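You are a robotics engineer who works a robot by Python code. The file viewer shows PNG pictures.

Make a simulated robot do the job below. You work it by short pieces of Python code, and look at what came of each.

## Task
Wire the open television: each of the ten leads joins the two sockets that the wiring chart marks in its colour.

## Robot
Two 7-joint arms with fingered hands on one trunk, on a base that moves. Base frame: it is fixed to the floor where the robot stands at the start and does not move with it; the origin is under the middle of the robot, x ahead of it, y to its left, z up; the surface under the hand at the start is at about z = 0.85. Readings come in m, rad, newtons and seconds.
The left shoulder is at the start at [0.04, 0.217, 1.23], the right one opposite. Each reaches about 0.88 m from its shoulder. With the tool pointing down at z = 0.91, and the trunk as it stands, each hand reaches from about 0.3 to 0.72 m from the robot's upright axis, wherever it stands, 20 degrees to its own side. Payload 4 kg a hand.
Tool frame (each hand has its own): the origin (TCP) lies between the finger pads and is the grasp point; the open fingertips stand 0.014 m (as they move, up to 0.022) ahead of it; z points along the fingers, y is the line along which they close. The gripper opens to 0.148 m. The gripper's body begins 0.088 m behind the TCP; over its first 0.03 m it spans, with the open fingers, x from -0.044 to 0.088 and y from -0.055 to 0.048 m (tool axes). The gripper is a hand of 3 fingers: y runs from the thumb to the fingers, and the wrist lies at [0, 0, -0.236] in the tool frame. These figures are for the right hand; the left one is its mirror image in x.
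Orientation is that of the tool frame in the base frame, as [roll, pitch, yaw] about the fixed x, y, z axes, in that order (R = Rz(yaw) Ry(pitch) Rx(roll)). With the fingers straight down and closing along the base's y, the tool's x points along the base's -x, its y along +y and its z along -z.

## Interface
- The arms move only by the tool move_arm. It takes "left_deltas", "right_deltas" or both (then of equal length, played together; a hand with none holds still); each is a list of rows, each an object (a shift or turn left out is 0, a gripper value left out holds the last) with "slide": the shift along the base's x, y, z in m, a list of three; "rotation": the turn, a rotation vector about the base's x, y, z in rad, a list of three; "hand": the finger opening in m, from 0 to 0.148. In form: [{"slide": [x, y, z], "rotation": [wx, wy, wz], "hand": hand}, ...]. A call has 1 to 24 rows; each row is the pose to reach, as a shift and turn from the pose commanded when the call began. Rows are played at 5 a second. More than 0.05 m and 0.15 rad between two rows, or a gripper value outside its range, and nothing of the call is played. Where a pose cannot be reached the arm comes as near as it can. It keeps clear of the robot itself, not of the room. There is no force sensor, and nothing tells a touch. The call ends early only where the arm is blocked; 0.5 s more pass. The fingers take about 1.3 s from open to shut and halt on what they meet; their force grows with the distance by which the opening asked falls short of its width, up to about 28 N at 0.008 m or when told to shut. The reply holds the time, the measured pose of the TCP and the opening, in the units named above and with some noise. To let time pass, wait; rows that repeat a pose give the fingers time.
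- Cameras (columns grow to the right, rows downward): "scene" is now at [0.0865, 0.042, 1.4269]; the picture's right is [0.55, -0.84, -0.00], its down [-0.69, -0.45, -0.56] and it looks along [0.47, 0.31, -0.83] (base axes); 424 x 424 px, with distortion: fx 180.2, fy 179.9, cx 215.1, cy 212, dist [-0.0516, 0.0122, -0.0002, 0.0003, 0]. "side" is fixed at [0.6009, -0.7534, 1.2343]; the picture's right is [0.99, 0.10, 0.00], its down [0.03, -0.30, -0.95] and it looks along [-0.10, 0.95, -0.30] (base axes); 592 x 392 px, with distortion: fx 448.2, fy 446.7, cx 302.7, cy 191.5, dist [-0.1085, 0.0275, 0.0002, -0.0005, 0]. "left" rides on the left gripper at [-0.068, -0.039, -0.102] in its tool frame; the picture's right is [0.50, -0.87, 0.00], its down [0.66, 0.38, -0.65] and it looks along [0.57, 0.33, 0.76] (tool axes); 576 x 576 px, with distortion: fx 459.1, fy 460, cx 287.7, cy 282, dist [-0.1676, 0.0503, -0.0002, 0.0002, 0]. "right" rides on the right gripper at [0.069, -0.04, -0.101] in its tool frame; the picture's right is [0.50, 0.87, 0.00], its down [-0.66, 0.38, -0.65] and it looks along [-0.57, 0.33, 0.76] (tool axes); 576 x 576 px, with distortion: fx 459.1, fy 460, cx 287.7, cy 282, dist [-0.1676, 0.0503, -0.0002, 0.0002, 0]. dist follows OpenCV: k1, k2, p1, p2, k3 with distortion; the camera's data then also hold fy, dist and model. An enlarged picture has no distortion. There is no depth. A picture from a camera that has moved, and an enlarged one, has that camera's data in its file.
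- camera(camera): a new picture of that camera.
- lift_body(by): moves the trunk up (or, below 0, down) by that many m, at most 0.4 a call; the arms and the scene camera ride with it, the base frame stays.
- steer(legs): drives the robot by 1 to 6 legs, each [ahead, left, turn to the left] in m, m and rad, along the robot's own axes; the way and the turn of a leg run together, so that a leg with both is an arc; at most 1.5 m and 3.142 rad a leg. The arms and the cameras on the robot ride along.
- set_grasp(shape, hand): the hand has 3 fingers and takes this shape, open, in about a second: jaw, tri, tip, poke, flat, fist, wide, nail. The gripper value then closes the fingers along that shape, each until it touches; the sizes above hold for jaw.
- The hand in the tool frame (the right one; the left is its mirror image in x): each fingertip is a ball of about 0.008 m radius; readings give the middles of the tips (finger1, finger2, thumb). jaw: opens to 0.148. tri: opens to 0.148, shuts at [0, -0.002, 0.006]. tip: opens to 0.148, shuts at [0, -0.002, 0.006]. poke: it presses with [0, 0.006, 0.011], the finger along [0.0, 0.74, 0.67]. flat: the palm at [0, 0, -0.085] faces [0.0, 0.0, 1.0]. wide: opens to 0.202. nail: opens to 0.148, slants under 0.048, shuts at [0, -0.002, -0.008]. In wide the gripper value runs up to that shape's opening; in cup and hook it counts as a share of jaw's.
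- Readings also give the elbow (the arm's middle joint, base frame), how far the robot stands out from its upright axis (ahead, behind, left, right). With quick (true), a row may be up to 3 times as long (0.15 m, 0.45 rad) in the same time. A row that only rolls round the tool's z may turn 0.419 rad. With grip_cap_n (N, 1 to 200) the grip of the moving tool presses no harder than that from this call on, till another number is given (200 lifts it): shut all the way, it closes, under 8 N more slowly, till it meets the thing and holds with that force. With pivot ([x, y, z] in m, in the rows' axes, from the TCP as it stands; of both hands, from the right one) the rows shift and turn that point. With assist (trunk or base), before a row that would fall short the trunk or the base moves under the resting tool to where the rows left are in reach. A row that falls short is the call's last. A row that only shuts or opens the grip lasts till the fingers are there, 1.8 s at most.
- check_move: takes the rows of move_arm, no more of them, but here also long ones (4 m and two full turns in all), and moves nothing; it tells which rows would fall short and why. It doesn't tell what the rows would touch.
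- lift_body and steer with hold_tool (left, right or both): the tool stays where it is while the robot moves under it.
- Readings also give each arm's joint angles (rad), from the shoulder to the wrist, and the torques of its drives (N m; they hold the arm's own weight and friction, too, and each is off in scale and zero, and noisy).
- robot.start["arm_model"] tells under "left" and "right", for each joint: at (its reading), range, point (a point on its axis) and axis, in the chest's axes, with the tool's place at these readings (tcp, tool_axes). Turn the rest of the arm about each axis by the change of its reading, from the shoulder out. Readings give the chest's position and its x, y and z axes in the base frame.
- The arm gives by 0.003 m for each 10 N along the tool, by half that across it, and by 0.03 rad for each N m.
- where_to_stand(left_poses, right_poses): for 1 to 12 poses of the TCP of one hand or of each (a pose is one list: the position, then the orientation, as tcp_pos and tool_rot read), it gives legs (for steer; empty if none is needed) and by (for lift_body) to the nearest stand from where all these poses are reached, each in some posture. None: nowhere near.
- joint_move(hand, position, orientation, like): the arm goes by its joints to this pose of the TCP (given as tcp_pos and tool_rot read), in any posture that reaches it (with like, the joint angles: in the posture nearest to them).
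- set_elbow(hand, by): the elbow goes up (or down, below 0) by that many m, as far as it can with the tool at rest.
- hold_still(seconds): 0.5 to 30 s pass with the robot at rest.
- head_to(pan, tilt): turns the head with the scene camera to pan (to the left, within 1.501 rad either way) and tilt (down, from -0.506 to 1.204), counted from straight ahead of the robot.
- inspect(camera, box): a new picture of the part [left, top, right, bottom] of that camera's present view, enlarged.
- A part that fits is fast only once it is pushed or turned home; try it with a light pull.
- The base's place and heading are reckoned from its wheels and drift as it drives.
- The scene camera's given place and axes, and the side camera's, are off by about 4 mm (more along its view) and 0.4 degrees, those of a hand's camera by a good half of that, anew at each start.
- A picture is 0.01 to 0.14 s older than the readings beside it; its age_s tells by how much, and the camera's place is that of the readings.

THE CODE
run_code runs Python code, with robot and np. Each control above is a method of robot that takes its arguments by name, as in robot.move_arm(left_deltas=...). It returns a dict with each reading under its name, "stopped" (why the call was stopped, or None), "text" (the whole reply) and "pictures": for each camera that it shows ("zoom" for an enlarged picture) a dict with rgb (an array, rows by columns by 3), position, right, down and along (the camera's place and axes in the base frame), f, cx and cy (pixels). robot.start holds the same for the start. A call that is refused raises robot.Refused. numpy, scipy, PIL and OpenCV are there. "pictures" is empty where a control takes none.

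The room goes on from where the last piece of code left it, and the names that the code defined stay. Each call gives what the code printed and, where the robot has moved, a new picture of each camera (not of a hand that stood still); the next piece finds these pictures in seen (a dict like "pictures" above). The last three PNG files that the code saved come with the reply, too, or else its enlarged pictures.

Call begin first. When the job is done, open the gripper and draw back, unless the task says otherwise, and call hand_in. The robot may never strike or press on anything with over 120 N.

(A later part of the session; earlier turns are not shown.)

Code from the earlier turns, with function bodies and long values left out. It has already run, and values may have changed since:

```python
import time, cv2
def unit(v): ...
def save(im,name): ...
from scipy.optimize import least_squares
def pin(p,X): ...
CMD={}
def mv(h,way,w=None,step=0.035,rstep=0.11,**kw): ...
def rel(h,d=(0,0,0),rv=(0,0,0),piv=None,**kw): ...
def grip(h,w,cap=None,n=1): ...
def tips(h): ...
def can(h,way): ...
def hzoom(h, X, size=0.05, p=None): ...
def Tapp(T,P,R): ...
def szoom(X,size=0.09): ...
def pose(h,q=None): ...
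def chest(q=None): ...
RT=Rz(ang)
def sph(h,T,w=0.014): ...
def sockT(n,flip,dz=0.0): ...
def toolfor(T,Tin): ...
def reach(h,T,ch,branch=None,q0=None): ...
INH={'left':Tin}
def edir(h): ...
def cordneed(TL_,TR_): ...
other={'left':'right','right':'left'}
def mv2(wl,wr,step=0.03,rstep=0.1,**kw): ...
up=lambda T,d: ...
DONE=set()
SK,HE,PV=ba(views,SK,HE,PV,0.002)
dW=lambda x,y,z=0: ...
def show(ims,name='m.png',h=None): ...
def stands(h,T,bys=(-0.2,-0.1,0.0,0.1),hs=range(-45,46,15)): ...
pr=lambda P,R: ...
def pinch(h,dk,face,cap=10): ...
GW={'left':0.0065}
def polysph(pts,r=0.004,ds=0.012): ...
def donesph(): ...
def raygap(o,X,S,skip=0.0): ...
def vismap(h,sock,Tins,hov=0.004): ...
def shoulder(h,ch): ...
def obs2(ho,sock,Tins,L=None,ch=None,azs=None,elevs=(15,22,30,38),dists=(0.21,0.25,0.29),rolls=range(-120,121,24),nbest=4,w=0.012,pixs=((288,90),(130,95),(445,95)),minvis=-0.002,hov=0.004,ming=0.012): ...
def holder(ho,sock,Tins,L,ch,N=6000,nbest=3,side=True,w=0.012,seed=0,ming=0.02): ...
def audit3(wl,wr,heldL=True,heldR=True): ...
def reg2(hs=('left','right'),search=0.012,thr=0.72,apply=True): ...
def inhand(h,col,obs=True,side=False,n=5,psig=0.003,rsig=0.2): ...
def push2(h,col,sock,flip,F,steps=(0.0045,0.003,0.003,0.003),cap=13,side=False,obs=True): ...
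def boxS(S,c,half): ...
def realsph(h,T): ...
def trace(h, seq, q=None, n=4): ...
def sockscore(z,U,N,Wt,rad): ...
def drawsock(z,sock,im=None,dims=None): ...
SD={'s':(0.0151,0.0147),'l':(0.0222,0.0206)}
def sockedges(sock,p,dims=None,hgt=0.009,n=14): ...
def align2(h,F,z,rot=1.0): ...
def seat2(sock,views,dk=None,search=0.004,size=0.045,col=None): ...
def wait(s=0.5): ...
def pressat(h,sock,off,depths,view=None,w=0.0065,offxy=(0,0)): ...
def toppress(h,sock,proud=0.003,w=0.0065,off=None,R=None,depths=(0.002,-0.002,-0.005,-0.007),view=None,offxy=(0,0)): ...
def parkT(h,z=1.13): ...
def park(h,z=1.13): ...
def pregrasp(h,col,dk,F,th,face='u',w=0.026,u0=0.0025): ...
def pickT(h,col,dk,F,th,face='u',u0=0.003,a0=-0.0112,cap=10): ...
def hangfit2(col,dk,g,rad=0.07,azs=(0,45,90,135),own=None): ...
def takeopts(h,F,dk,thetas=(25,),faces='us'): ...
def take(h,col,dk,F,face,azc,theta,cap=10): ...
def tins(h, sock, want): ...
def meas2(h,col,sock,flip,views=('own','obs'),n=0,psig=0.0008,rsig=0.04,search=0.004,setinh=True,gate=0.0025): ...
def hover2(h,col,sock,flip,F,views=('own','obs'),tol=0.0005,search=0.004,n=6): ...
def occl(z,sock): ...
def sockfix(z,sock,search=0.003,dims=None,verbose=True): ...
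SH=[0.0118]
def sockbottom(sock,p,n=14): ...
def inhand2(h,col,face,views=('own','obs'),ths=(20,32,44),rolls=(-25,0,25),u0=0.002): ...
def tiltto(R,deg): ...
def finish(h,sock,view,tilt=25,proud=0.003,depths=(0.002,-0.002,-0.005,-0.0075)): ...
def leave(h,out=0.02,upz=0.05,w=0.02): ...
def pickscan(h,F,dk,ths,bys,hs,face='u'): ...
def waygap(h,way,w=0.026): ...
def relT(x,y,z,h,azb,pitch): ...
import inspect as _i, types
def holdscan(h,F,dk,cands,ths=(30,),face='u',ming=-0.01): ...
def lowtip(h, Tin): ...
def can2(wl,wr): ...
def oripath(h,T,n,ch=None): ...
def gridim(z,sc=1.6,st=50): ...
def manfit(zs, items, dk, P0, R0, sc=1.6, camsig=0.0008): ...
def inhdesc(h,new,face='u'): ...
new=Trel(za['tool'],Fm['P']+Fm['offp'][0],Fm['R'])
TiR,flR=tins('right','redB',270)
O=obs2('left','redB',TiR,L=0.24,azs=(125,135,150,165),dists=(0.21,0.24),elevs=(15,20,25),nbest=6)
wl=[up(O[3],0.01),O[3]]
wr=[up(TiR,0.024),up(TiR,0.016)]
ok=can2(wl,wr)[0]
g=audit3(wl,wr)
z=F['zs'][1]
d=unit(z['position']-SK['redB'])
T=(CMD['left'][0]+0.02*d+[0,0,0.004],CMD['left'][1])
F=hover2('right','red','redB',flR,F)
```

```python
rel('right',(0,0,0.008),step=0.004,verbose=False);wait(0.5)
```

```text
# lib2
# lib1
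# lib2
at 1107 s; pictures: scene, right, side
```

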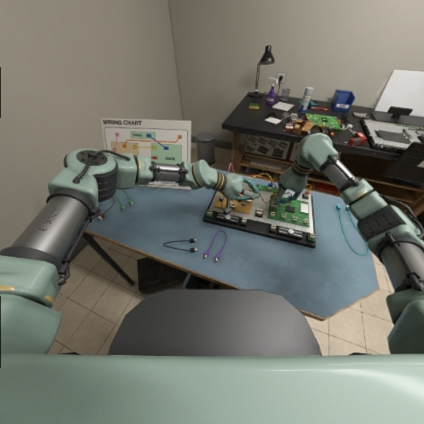

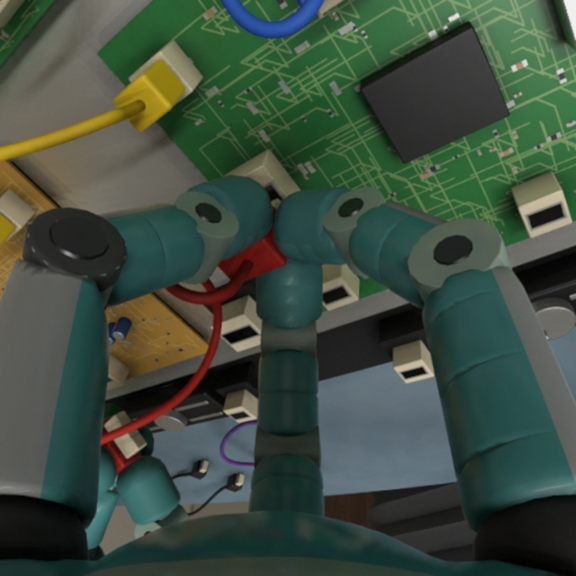

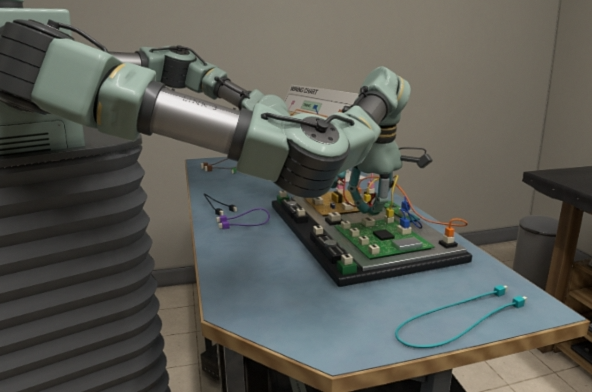

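```python
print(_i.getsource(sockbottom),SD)
REF={}
def _shift(z,sh,X):
    o=dict(z);pp=z['f']/np.linalg.norm(X-z['position']);o['cx']=z['cx']+sh[0]*pp;o['cy']=z['cy']+sh[1]*pp;o['sh']=np.array(sh);return o
def handmask(z,h):
    M=np.zeros(z['rgb'].shape[:2],'u1');C,r=sph(h,z['tool'],0.012);P,R=Tapp(z['tool'],*INH[h])
    C=np.r_[C,[P+0.003*R[:,0],P-0.008*R[:,0]]];r=np.r_[r,0.010,0.014]
    for c,ra in zip(C,r):
        d=(c-z['position'])@z['along']
        if d>0.045:u=pin(z,c);cv2.circle(M,(int(u[0]),int(u[1])),int((ra+0.003)*z['f']/d*1.1),1,-1)
    im=z['rgb'].astype('f4');teal=(im[...,1]>im[...,0]*1.25)&(im[...,2]>im[...,1]*0.85)
    return (M>0)|(cv2.dilate(cv2.morphologyEx(teal.astype('u1'),cv2.MORPH_OPEN,np.ones((7,7),'u1')),np.ones((15,15),'u1'))>0)
def trackshift(ref,z,h,sock,dz=-0.012,dbg=False):
    X=SK[sock];Q=np.array([X+dW(a,b,dz) for a,b in((-.02,-.02),(-.02,.02),(.02,.02),(.02,-.02))])
    H=cv2.getPerspectiveTransform(pin(ref,Q).astype('f4'),pin(z,Q).astype('f4'));sz=z['rgb'].shape[1::-1]
    g=lambda p:cv2.createCLAHE(2.0,(4,4)).apply(cv2.cvtColor(p['rgb'],cv2.COLOR_RGB2GRAY))
    A=cv2.warpPerspective(g(ref),H,sz);ok=cv2.warpPerspective((~handmask(ref,h)).astype('u1'),H,sz)>0;B=g(z)
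    ok&=~handmask(z,h);ok=cv2.erode(ok.astype('u1'),np.ones((21,21),'u1'),borderValue=0)
    pts=cv2.goodFeaturesToTrack(A,150,0.02,9,mask=ok,blockSize=7)
    if pts is None:return None,0
    p1,st,er=cv2.calcOpticalFlowPyrLK(A,B,pts,None,winSize=(21,21),maxLevel=3);p0,st2,_=cv2.calcOpticalFlowPyrLK(B,A,p1,None,winSize=(21,21),maxLevel=3)
    k=(st.ravel()>0)&(st2.ravel()>0)&(np.linalg.norm((p0-pts)[:,0],axis=1)<0.5);a=pts[k,0].astype('f8');d=(p1-pts)[k,0].astype('f8')
    if len(a)<5:return None,len(a)
    u0=pin(z,X);pp=z['f']/np.linalg.norm(X-z['position']);rr=(a-u0)/200
    f=lambda x:np.r_[((d-x[:2]-x[2]*np.c_[-rr[:,1],rr[:,0]]-x[3]*rr)/0.6).ravel(),x[2]/0.8,x[3]/1.0]
    s=least_squares(f,np.r_[np.median(d,0),0,0],loss='cauchy');e=np.linalg.norm(f(s.x)[:-2].reshape(-1,2),axis=1);inl=int((e<2).sum())
    if dbg:
        im=z['rgb'].copy()
        for p,ee in zip(a+d,e):cv2.circle(im,(int(p[0]),int(p[1])),3,(255,255,0) if ee<2 else (255,0,0),1)
        z['dbg']=im
    return s.x[:2]/pp,inl
def ownz(h,sock,search=0.004,new=False):
    X=SK[sock];zw=hzoom(h,X+[0,0,0.004],0.11);zn=hzoom(h,X+[0,0,0.009],0.055)
    for k in('position','right','down','along','tool'):zn[k]=zw[k]
    if not new and h in REF and REF[h][0]==sock:
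        sh,n=trackshift(REF[h][1],zw,h,sock,dbg=True)
        if sh is not None and n>=6:
            z=_shift(zn,sh,X);z2=sockfix(z,sock,0.001,verbose=False);print('   track n',n,(sh*1000).round(1),'edge fix',(z2['sh']*1000).round(1),'sc %.0f/%.0f'%(z2['sc'],REF[h][2]),end=' ')
            if z2['sc']>0.6*REF[h][2] and np.abs(z2['sh']).max()<0.0009:z=_shift(zn,sh+0.5*z2['sh'],X)
            z['dbg']=zw.get('dbg');return z
        print('   track failed',n)
    z=sockfix(zn,sock,search,verbose=False);REF[h]=(sock,_shift(zw,z['sh'],X),z['sc']);return z
s_=_i.getsource(meas2).replace("def meas2(h,col,sock,flip,views=('own','obs'),n=0,","def meas2(h,col,sock,flip,views=('own','obs'),n=0,new=False,")
s_=s_.replace("        z=hzoom(h,X+[0,0,0.009],0.055) if v=='own' else hzoom(","        if v=='own':zs.append(ownz(h,sock,search,new));continue\n        z=hzoom(")
print(s_[:700]);exec(s_);MEAS2SRC=s_
# go back to the pose where the socket was well seen
INH['right']=new;TiR,flR=tins('right','redB',270)
mv('right',[(TiR[0]+dW(0.0028,0,0.021),TiR[1])],step=0.006);wait(0.6)
F=meas2('right','red','redB',flR,new=True,gate=0.004,psig=0.001);show(F['ims'],h=700)
```

```text
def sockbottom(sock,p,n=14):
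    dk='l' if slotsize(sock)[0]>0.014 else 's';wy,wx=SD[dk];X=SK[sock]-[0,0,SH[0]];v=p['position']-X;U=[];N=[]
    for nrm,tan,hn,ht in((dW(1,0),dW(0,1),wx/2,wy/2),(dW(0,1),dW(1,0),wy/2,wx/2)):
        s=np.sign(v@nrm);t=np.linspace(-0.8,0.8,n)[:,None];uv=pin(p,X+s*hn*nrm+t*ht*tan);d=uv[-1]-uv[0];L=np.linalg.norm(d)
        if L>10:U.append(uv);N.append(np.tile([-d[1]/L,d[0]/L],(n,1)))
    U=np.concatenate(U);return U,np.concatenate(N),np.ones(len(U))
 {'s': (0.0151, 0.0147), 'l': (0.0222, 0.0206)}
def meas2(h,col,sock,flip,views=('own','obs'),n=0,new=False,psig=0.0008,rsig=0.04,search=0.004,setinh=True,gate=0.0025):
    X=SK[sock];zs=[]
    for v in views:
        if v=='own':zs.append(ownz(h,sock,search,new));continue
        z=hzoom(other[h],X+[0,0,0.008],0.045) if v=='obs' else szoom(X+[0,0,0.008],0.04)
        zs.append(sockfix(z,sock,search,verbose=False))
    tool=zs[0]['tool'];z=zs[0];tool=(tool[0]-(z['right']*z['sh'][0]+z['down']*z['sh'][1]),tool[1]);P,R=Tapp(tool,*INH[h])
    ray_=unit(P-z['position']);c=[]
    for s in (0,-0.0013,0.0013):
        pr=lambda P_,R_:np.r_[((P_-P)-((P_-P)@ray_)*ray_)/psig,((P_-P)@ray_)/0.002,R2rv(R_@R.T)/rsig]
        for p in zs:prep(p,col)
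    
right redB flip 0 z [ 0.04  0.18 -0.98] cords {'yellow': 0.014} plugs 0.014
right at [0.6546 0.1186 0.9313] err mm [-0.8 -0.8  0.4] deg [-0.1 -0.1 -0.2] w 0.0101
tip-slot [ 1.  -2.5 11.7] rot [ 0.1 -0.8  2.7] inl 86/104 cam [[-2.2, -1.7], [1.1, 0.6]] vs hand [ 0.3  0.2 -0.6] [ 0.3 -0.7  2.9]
at 1108 s; pictures: scene, side, m.png
```

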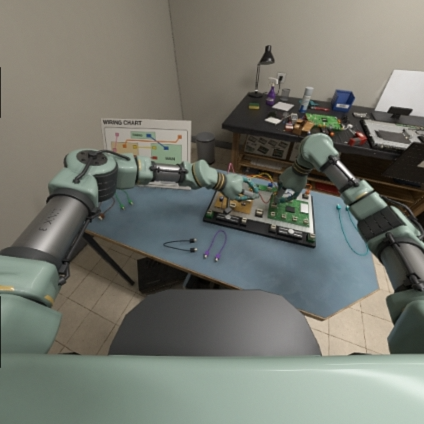

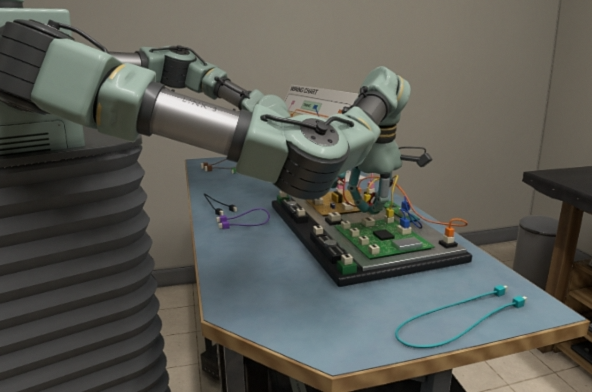

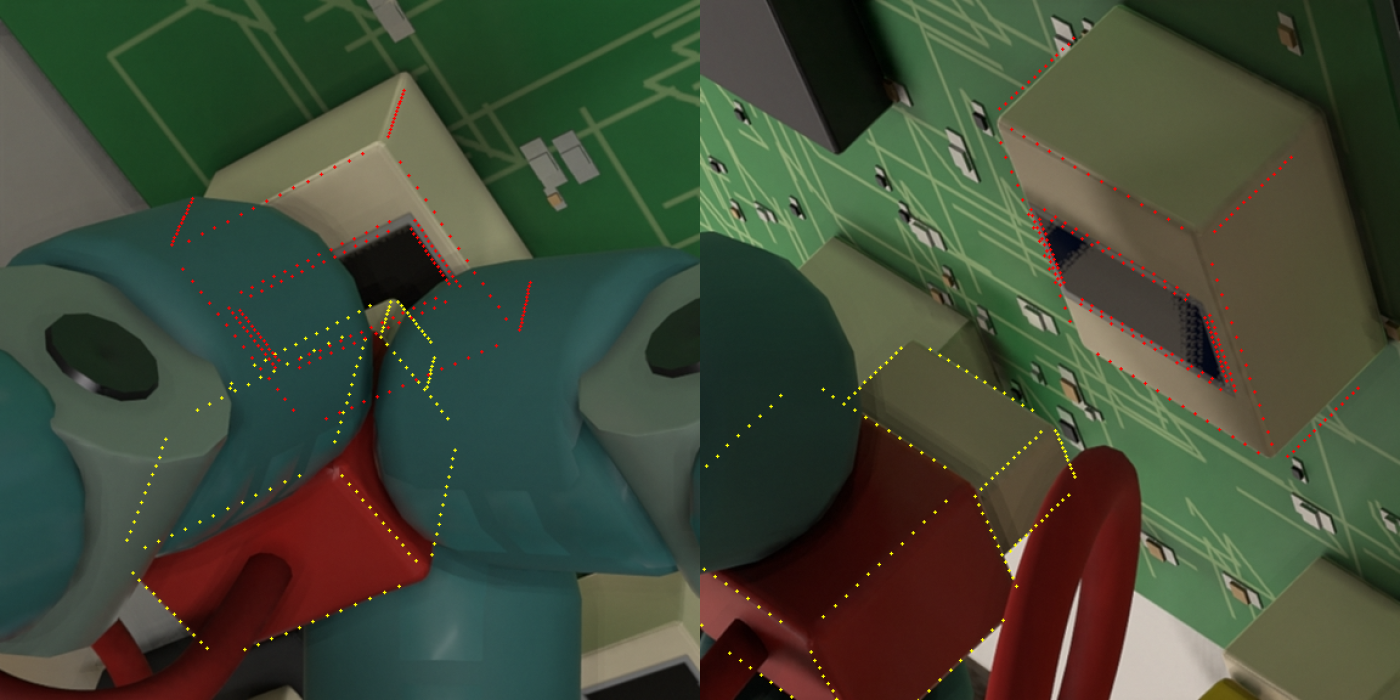

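```python
print(SH)
trackshift.__defaults__=(-SH[0],False)
align2('right',F,0.006,rot=1.0);F=meas2('right','red','redB',flR)
F=hover2('right','red','redB',flR,F);print(F['ok']);show(F['ims']+[F['zs'][0]['dbg']],h=640)
```

```text
[np.float64(0.0119)]
   track n 128 [-3.1 -0.2] edge fix [-0.2 -0.4] sc 8/11 tip-slot [-0.2 -0.2  7. ] rot [-0.   0.9  0.9] inl 90/105 cam [[-3.2, -0.4], [1.1, 0.6]] vs hand [-0.3  0.8 -0.5] [-0.5  0.9  0.8]
   track n 121 [-1.1  0.2] edge fix [0. 0.] sc 5/11 tip-slot [-0.1  0.7  1.3] rot [-0.  -0.3 -0.5] inl 80/102 cam [[-1.1, 0.2], [0.5, 0.2]] vs hand [ 0.5 -0.3  0.6] [ 0.4 -0.7 -1. ]
   track n 125 [-1.1  0.2] edge fix [-0.4 -0.6] sc 6/11 tip-slot [-0.3  1.   0.5] rot [-0.1 -3.1  0.3] inl 89/104 cam [[-1.1, 0.2], [0.6, 0.1]] vs hand [-0.1  0.4 -0.9] [-0.1 -2.8  0.8]
   track n 129 [-2.  -0.9] edge fix [0.1 0.1] sc 6/11 tip-slot [ 0.  -0.3  3.2] rot [ 0.1  1.6 -0.6] inl 86/104 cam [[-2.0, -0.9], [0.7, 0.0]] vs hand [ 0.5 -0.9  1.3] [-0.1  1.8 -0.4]
True
at 1113 s; pictures: scene, right, side, m.png
```

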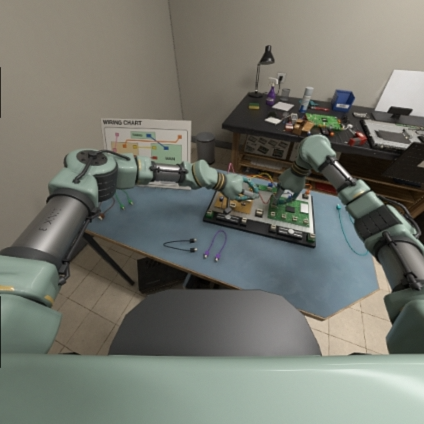

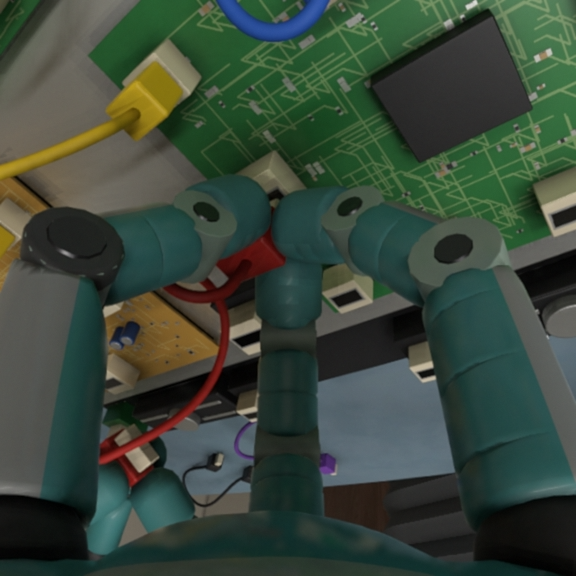

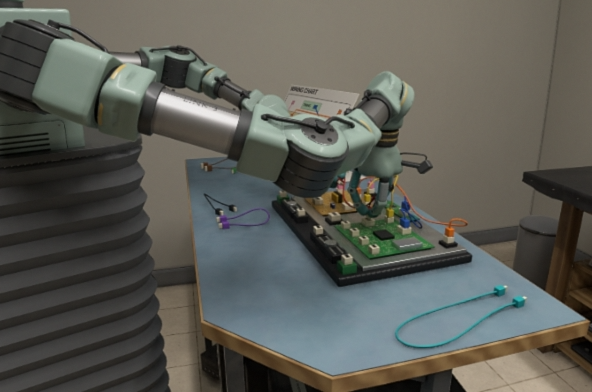

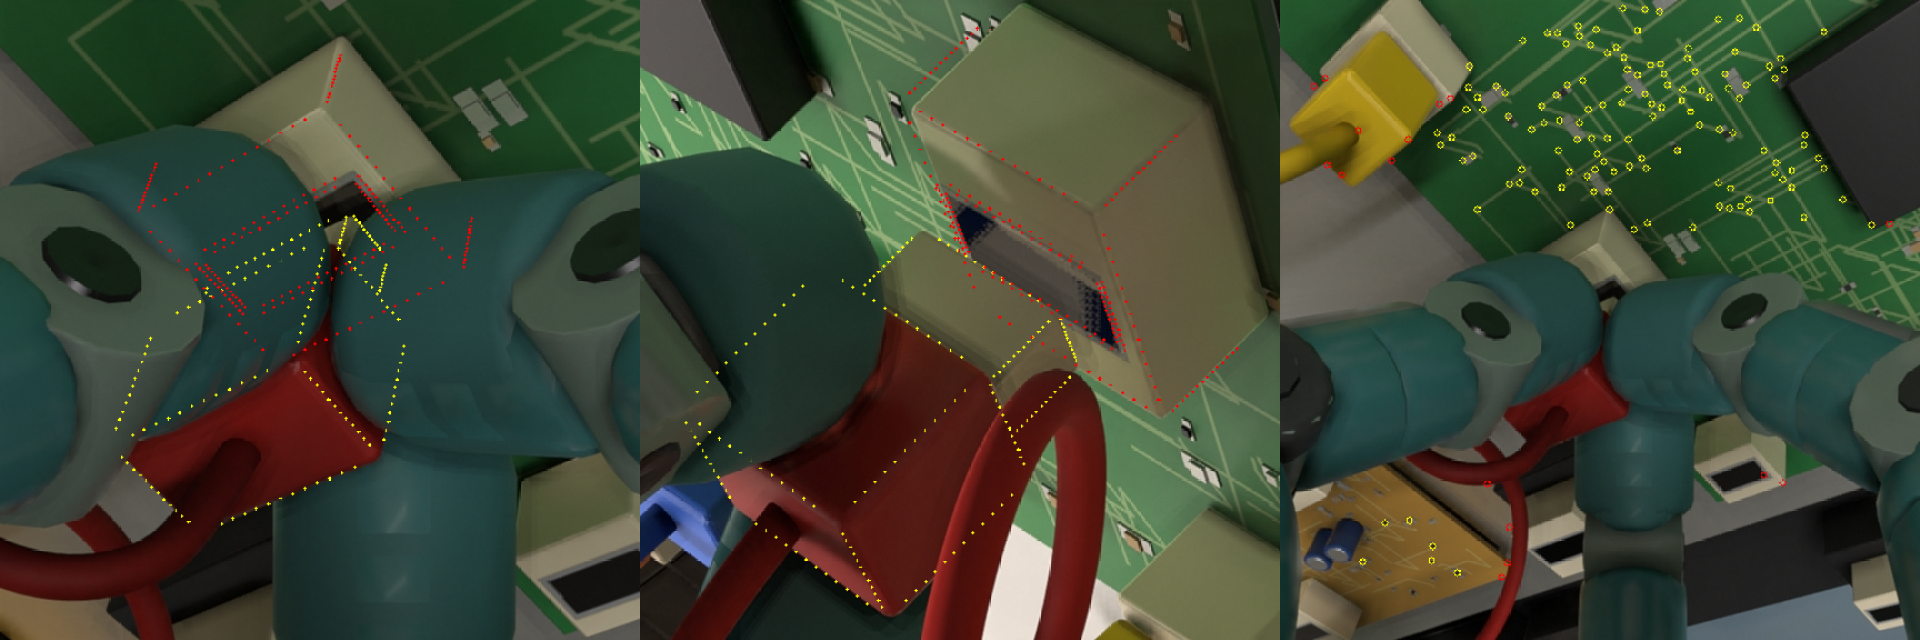

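```python
s_=_i.getsource(sockedges).replace("if f1 or f2:E.append((cc,cc-[0,0,hgt],1.0 if f1!=f2 else 0.5))","cc=cc-0.00022*(a*ux+b*uy)\n        if f1 or f2:E.append((cc,cc-[0,0,hgt],1.0 if f1!=f2 else 0.5))");exec(s_)
F=meas2('right','red','redB',flR);F=meas2('right','red','redB',flR)
align2('right',F,0.0012,rot=0.5);F=meas2('right','red','redB',flR);F=meas2('right','red','redB',flR);show(F['ims'],h=700)
```

```text
track n 129 [-2.  -0.9] edge fix [-0.1 -0.2] sc 6/11 tip-slot [-0.1 -0.4  3.2] rot [ 0.1  1.9 -0.5] inl 91/100 cam [[-2.0, -0.9], [0.9, 0.2]] vs hand [-0.1 -0.1  0. ] [-0.   0.3  0.1]
   track n 129 [-2.  -0.9] edge fix [-0.1 -0.2] sc 6/11 tip-slot [-0.1 -0.3  3.2] rot [ 0.1  1.9 -0.6] inl 92/102 cam [[-2.0, -0.9], [0.8, 0.2]] vs hand [-0.   0.1 -0. ] [ 0. -0. -0.]
   track n 118 [-1.4 -1.2] edge fix [-0.6 -0.9] sc 4/11 tip-slot [ 0.1  0.  -0.1] rot [ 0.9  1.  -0.4] inl 84/107 cam [[-1.4, -1.2], [0.7, 0.2]] vs hand [-0.6  1.  -1.2] [1.  0.2 0.2]
   track n 125 [-1.4 -1.2] edge fix [-0.5 -0.6] sc 4/11 tip-slot [-0.   0.1 -0.1] rot [ 0.9  1.3 -0.3] inl 88/107 cam [[-1.4, -1.2], [0.7, 0.2]] vs hand [-0.1  0.   0. ] [-0.   0.3  0. ]
at 1115 s; pictures: scene, right, side, m.png
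```

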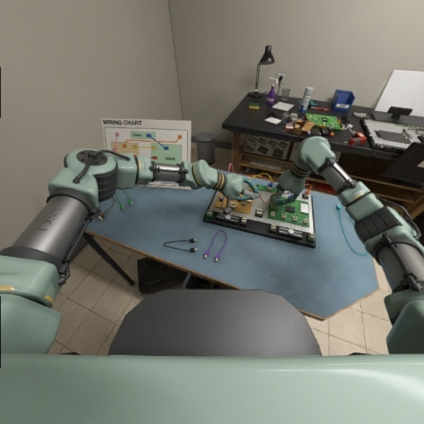

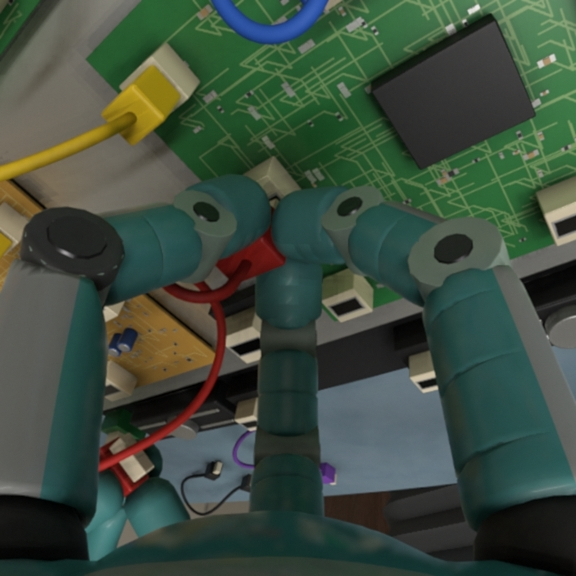

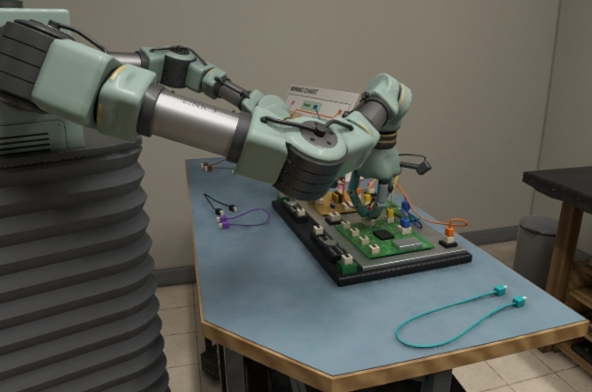

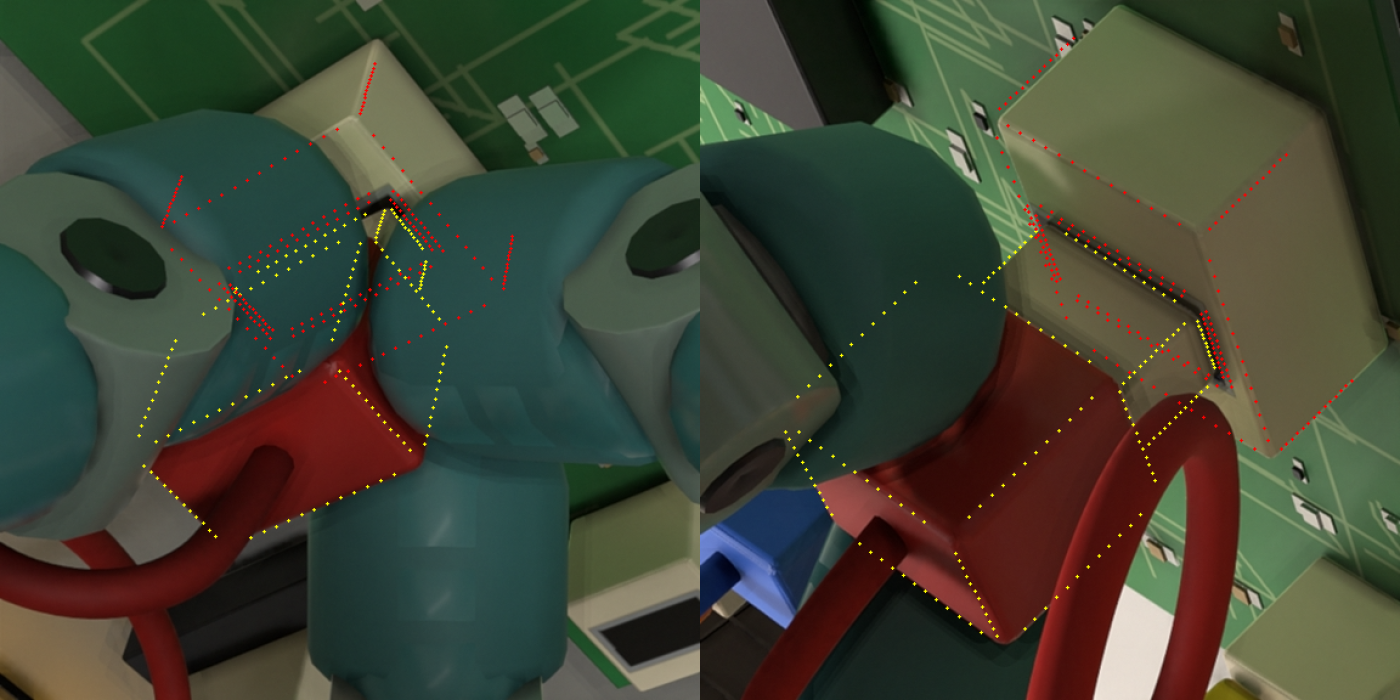

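```python
ims=push2('right','red','redB',flR,F,steps=(0.002,0.002),cap=11);show(ims,h=600)
```

```text
depth by tool 1.0 lag -0.4 lat [0.5 0.1] [3.3 1.7 3.2]
depth by tool 1.5 lag 0.9 lat [-0.8  0.6] [3.3 1.7 3.2]
at 1118 s; pictures: scene, side, m.png
```

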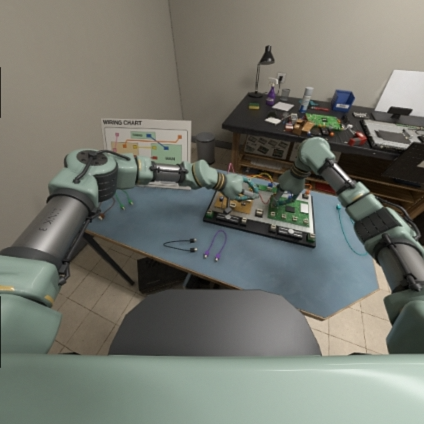

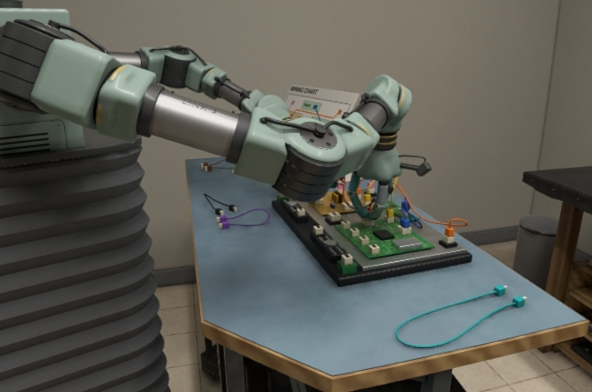

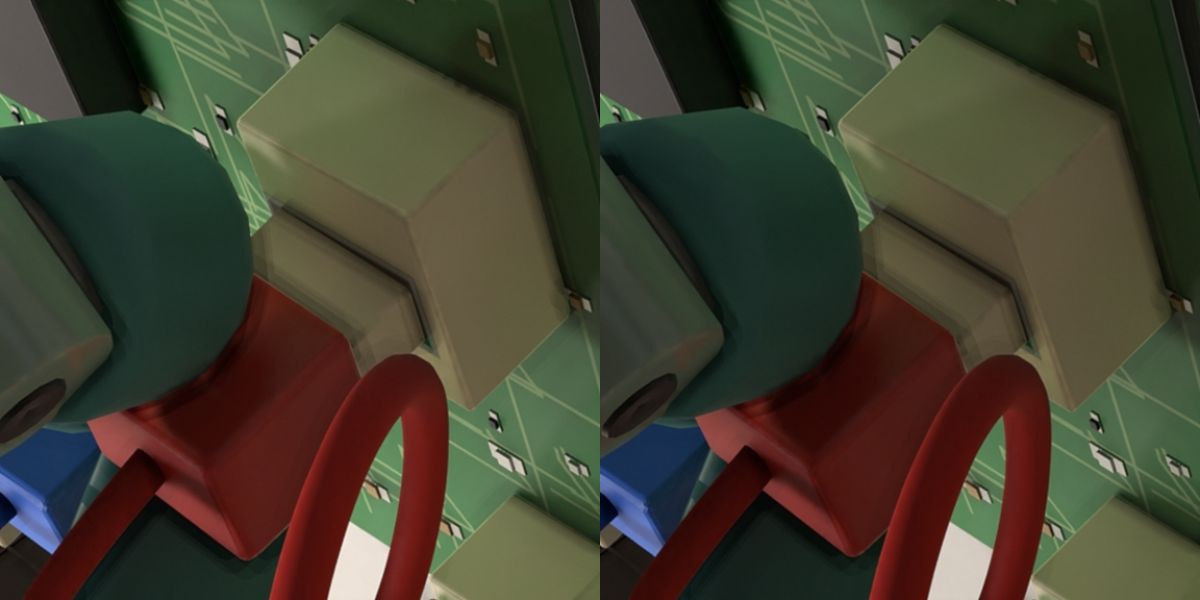

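```python
X=SK['redB']
za=hzoom('right',X+dW(0.002,-0.006,0.001),0.026);zb=hzoom('left',X+[0,0,0.002],0.028)
save(gridim(za),'a.png');save(gridim(zb),'b.png')
F=meas2('right','red','redB',flR,setinh=False)
```

```text
track n 123 [-1.9 -0.2] edge fix [-0.5 -0.3] sc 2/11 tip-slot [ 0.4  0.  -1.6] rot [ 2.2 -0.1 -1.8] inl 76/91 cam [[-1.9, -0.2], [0.5, 0.7]] vs hand [ 0.6 -0.5  1.6] [ 1.2 -1.5 -1.4]
at 1118 s; pictures: a.png, b.png
```

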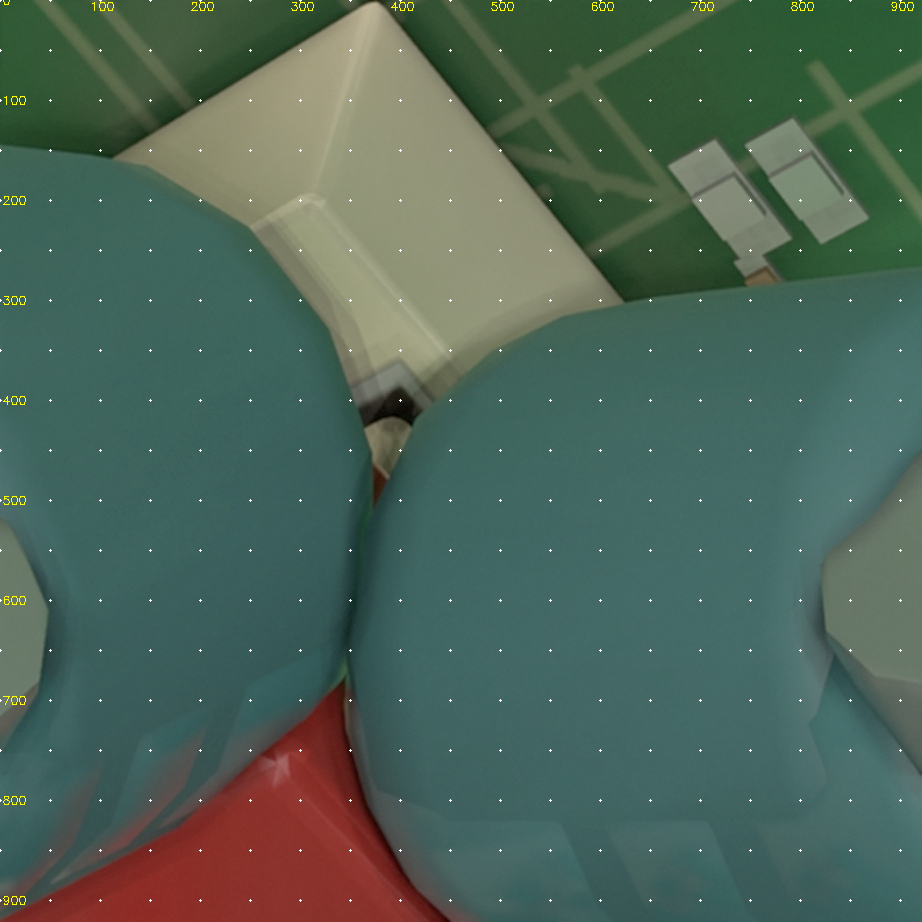

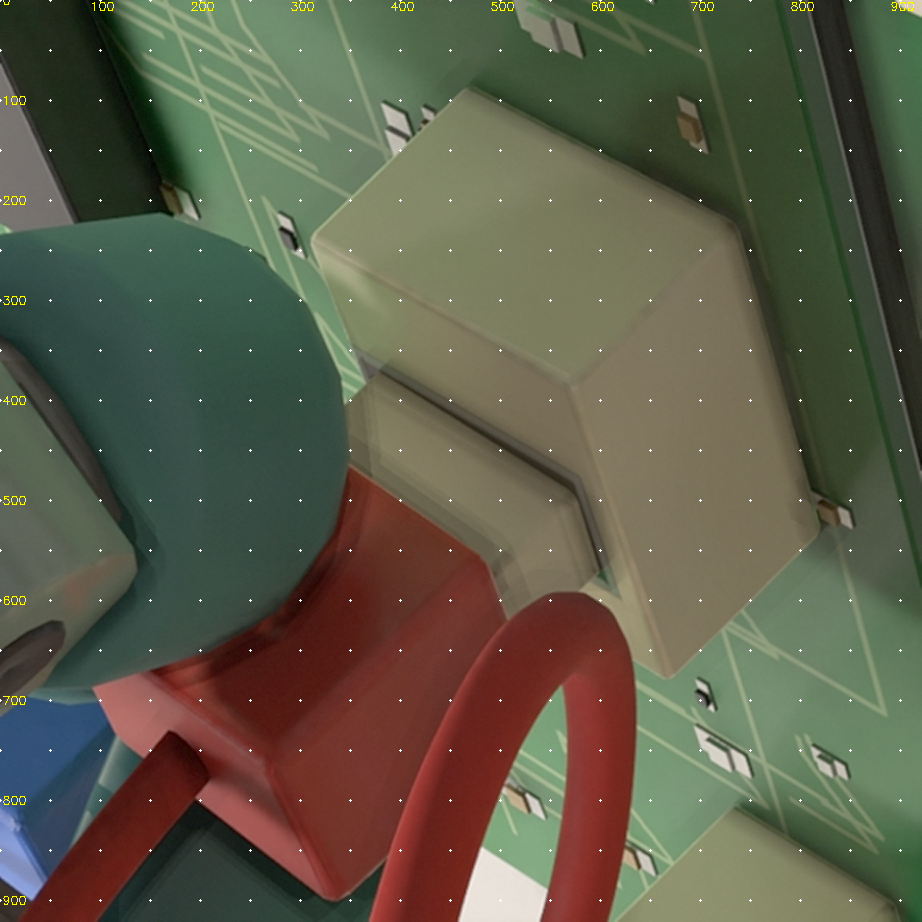

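```python
def lean(h,sock,steps,bias=0.0005,cap=None,view='obs'):
    ims=[];e=-unit((CMD[h][1]@edir(h))*[1,1,0]);e=dW(0,np.sign(e@dW(0,1))) if abs(e@dW(0,1))>0.7 else dW(np.sign(e@dW(1,0)),0)
    if cap:grip(h,GW[h],cap=cap)
    for s in steps:
        mv(h,[(CMD[h][0]-[0,0,s]+e*bias,CMD[h][1])],verbose=False);wait(0.5);P=pose(h)[0];Ti=toolfor(sockT(sock,0),INH[h])
        print('tool above seat %.1f lag %.1f lat'%((P[2]-Ti[0][2])*1000,(P[2]-CMD[h][0][2])*1000),(RT.T@(P-CMD[h][0])*1000)[:2].round(1),tips(h).ravel()[[0,1,2]]*1000)
        ims.append(hzoom(other[h],SK[sock]+[0,0,0.006],0.04)['rgb'] if view=='obs' else szoom(SK[sock]+[0,0,0.006],0.03)['rgb'][:,100:492])
    return ims
ims=lean('right','redB',(0.002,0.002),bias=0.0006,cap=13);show(ims,h=600)
```

```text
tool above seat 3.4 lag 1.2 lat [-0.4 -1.4] [3.3 1.7 3.2]
tool above seat 3.7 lag 2.9 lat [ 0.3 -1.4] [3.3 1.7 3.2]
at 1121 s; pictures: scene, side, m.png
```

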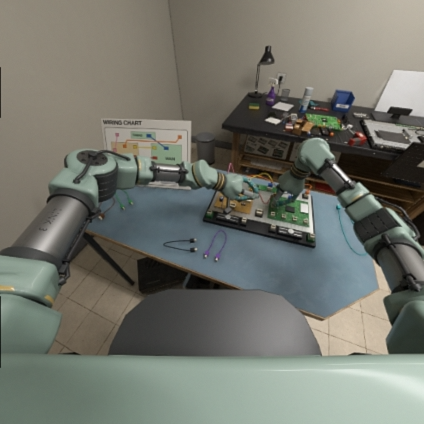

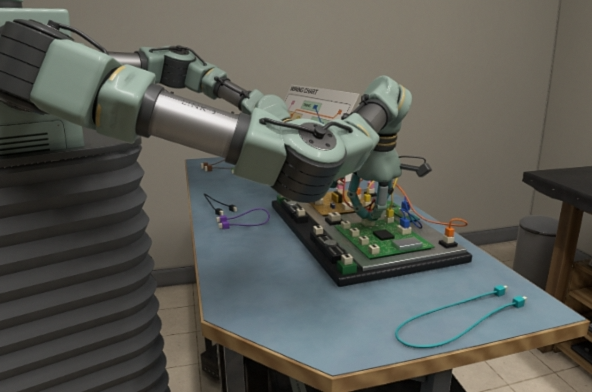

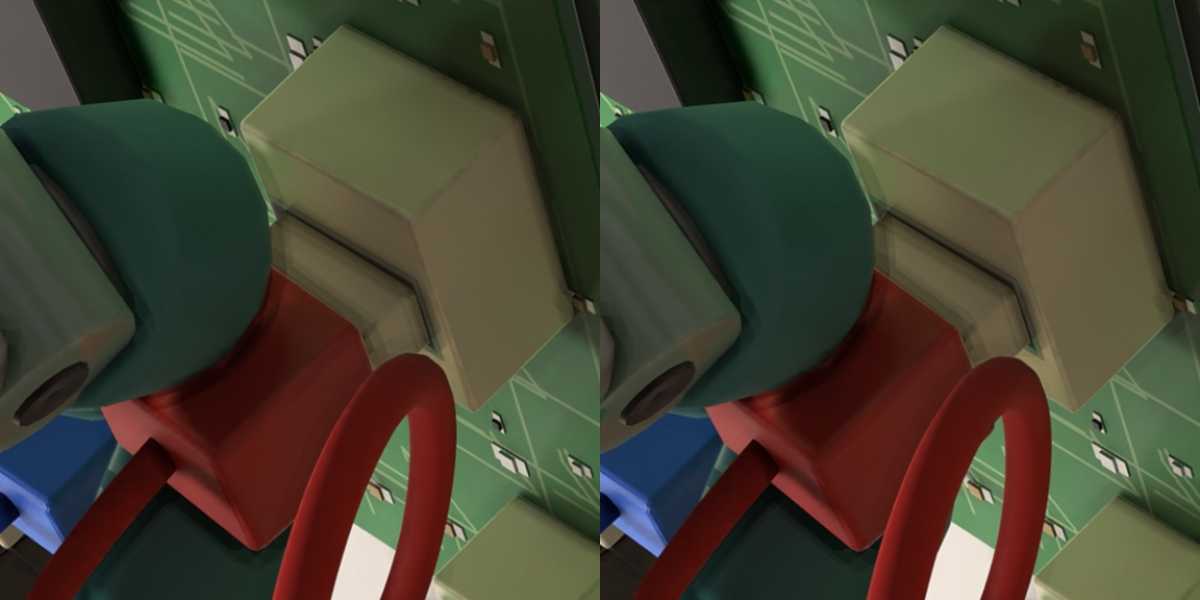

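```python
ims=lean('right','redB',(0.002,0.002),bias=0.0003);show(ims,h=600)
```

```text
tool above seat 1.0 lag 1.7 lat [ 0.4 -1.9] [3.3 1.7 3.2]
tool above seat 0.6 lag 2.7 lat [-0.6 -0.6] [3.3 1.7 3.2]
at 1123 s; pictures: scene, side, m.png
```

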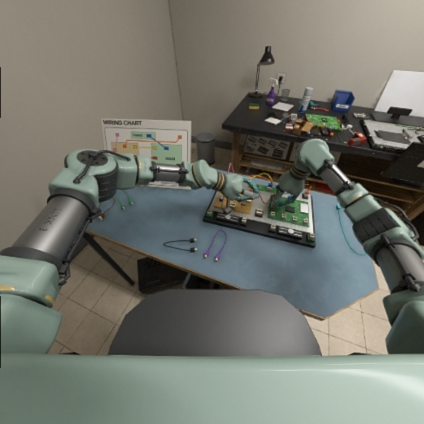

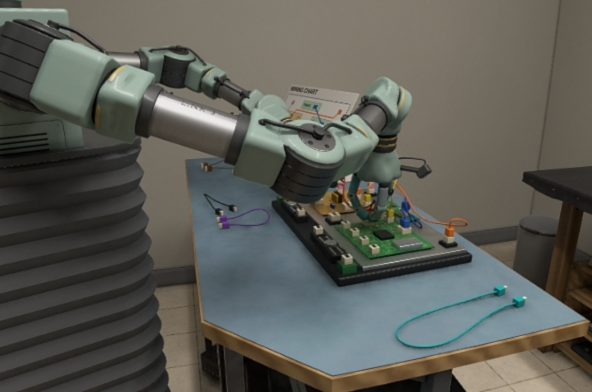

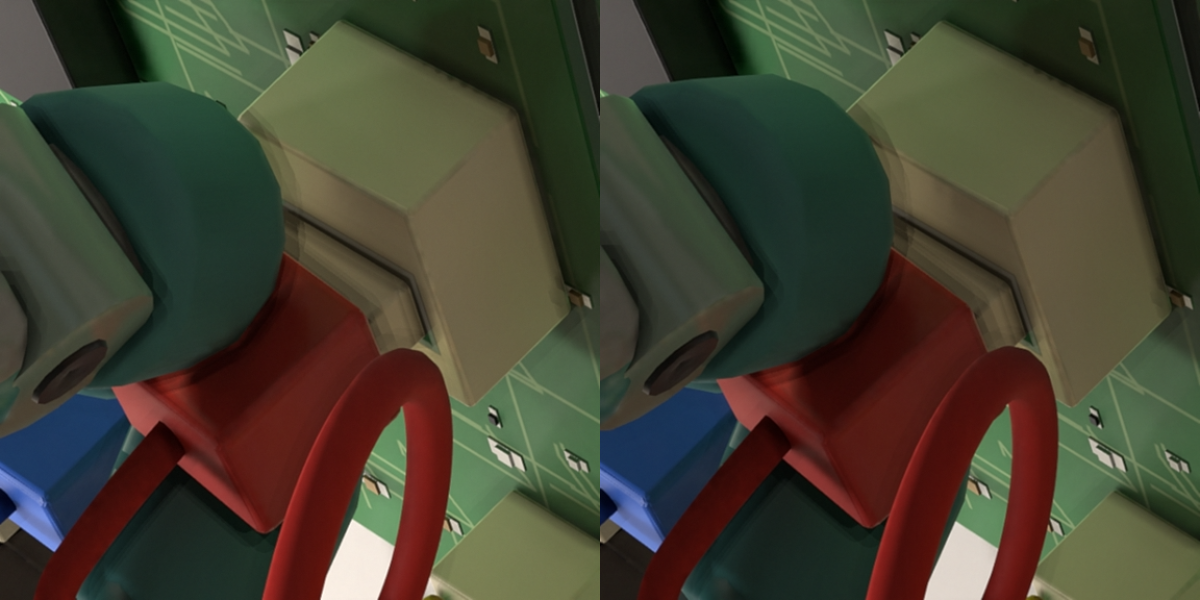

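```python
ims=lean('right','redB',(0.002,0.0015),bias=0.0002);show(ims,h=600)
```

```text
tool above seat -1.9 lag 1.7 lat [ 0.4 -0.8] [3.3 1.7 3.2]
tool above seat -2.2 lag 2.3 lat [ 0.3 -0.6] [3.3 1.7 3.2]
at 1126 s; pictures: scene, right, side, m.png
```

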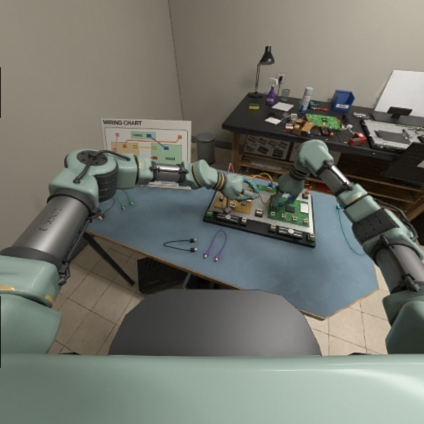

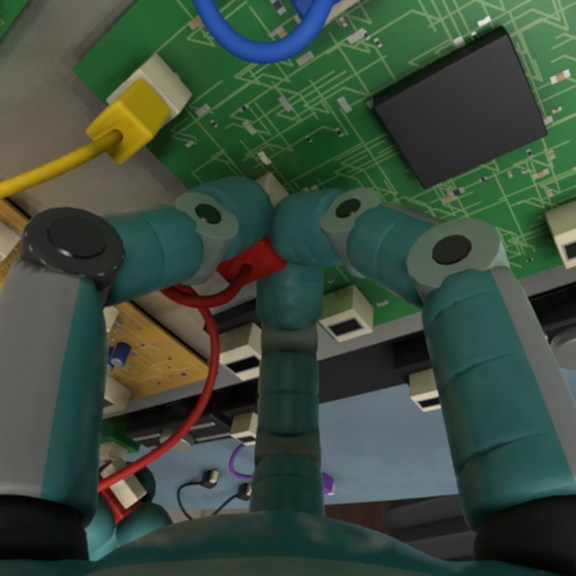

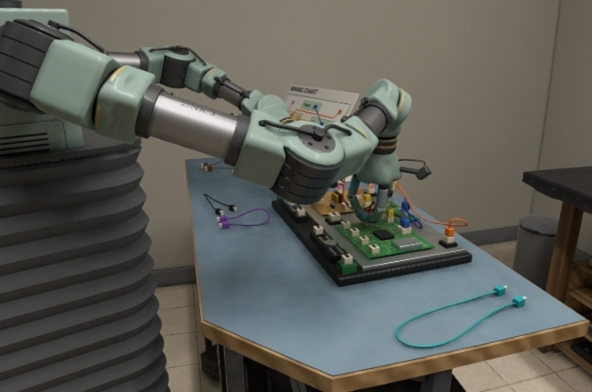

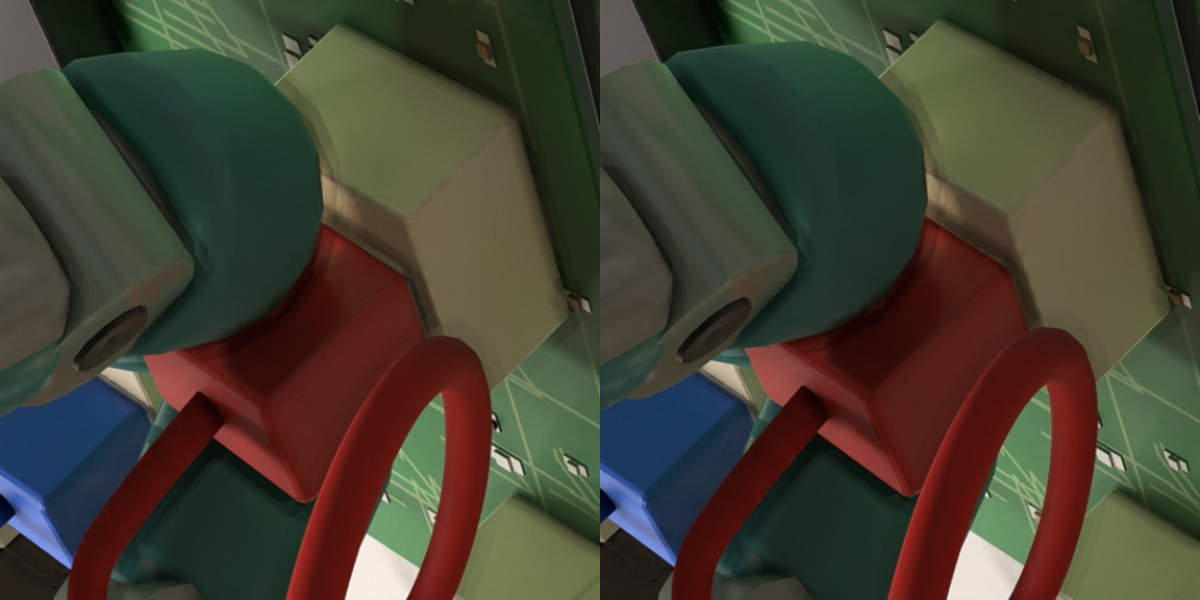

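```python
ims=lean('right','redB',(0.002,),bias=0.0)
rel('right',(0,0,0.003),verbose=False);grip('right',0.022,cap=10);wait(1.0)
rel('right',(0,0,0.018),step=0.006,verbose=False);wait(0.5)
DONE.add('redB');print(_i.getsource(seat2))
S=seat2('redB',['left']);print(type(S))
```

```text
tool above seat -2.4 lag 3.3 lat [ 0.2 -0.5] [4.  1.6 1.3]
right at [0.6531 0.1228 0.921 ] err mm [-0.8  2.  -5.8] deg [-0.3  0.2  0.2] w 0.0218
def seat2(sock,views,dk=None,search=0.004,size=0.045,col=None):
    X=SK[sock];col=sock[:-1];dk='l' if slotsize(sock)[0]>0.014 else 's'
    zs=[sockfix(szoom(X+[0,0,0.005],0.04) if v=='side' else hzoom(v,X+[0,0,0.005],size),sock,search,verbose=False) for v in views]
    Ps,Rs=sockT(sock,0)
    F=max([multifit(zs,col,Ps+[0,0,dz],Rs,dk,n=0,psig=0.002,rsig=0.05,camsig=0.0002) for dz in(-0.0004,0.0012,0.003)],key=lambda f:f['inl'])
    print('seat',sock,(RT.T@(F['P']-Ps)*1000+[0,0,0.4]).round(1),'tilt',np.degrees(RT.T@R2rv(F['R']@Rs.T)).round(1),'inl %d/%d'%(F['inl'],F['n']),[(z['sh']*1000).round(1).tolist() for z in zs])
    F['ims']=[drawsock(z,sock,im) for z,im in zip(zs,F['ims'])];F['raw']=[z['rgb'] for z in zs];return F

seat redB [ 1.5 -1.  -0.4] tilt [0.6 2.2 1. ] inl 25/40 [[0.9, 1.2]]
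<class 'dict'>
at 1132 s; pictures: scene, right, side, 2170_zoom.png, 2176_zoom.png
```

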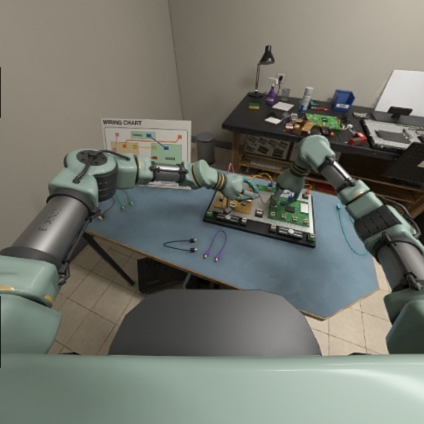

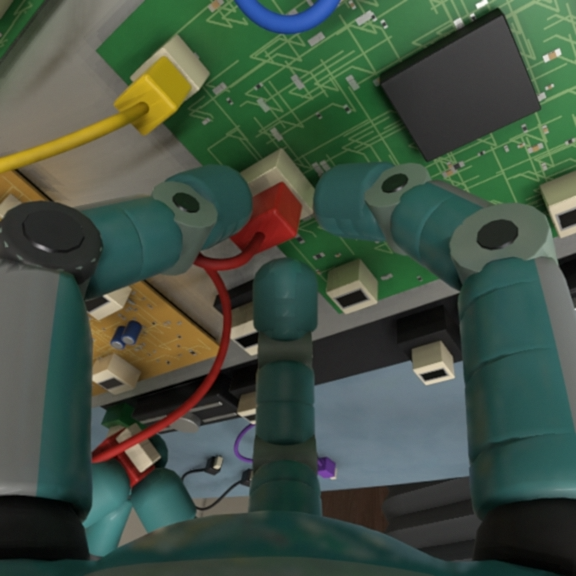

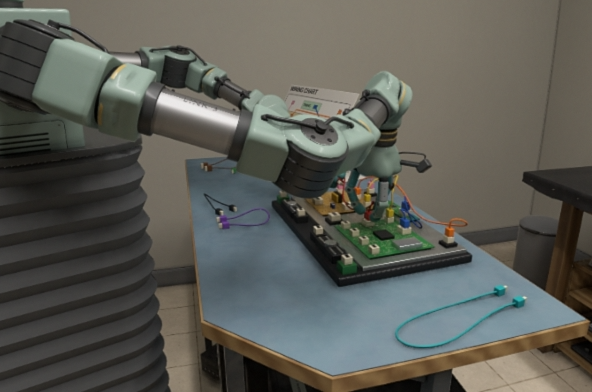

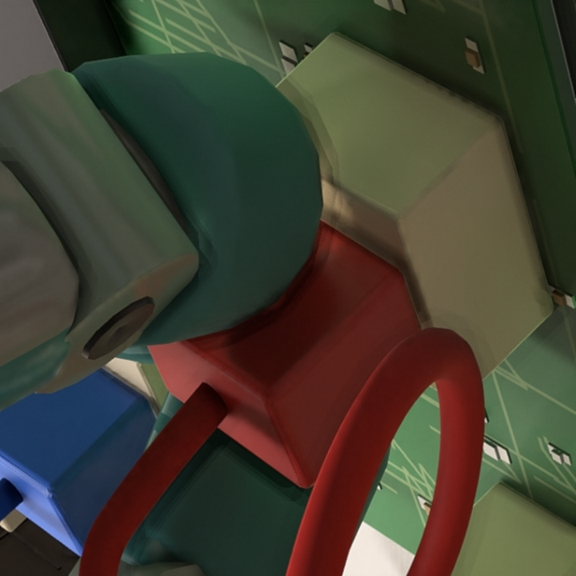

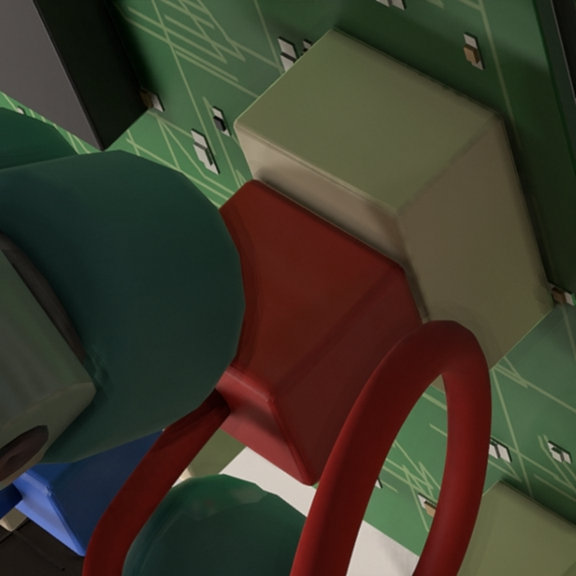

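```python
wait(0.5);S=seat2('redB',['left','right']);a=S['ims']
ims=toppress('right','redB',proud=0.001,view='left',depths=(0.001,-0.002,-0.004))
leave('right');S=seat2('redB',['left','right']);show(a[:1]+ims[-1:]+S['ims'],h=480)
```

```text
seat redB [-0.6  0.6  0.3] tilt [ 2.2  2.9 -0.7] inl 72/96 [[0.9, 1.1], [-3.0, -0.7]]
tilt 10 off 0.6
cmd 1.0 at 0.8 lat [-0.5 -0.2]
cmd -2.0 at 0.5 lat [-0.3  0.1]
cmd -4.0 at -0.6 lat [1.1 0. ]
seat redB [ 0.2 -0.1  0.2] tilt [-0.2 -0.4 -0. ] inl 110/131 [[-0.4, 1.5], [-1.1, 0.2]]
at 1150 s; pictures: scene, right, side, m.png
```

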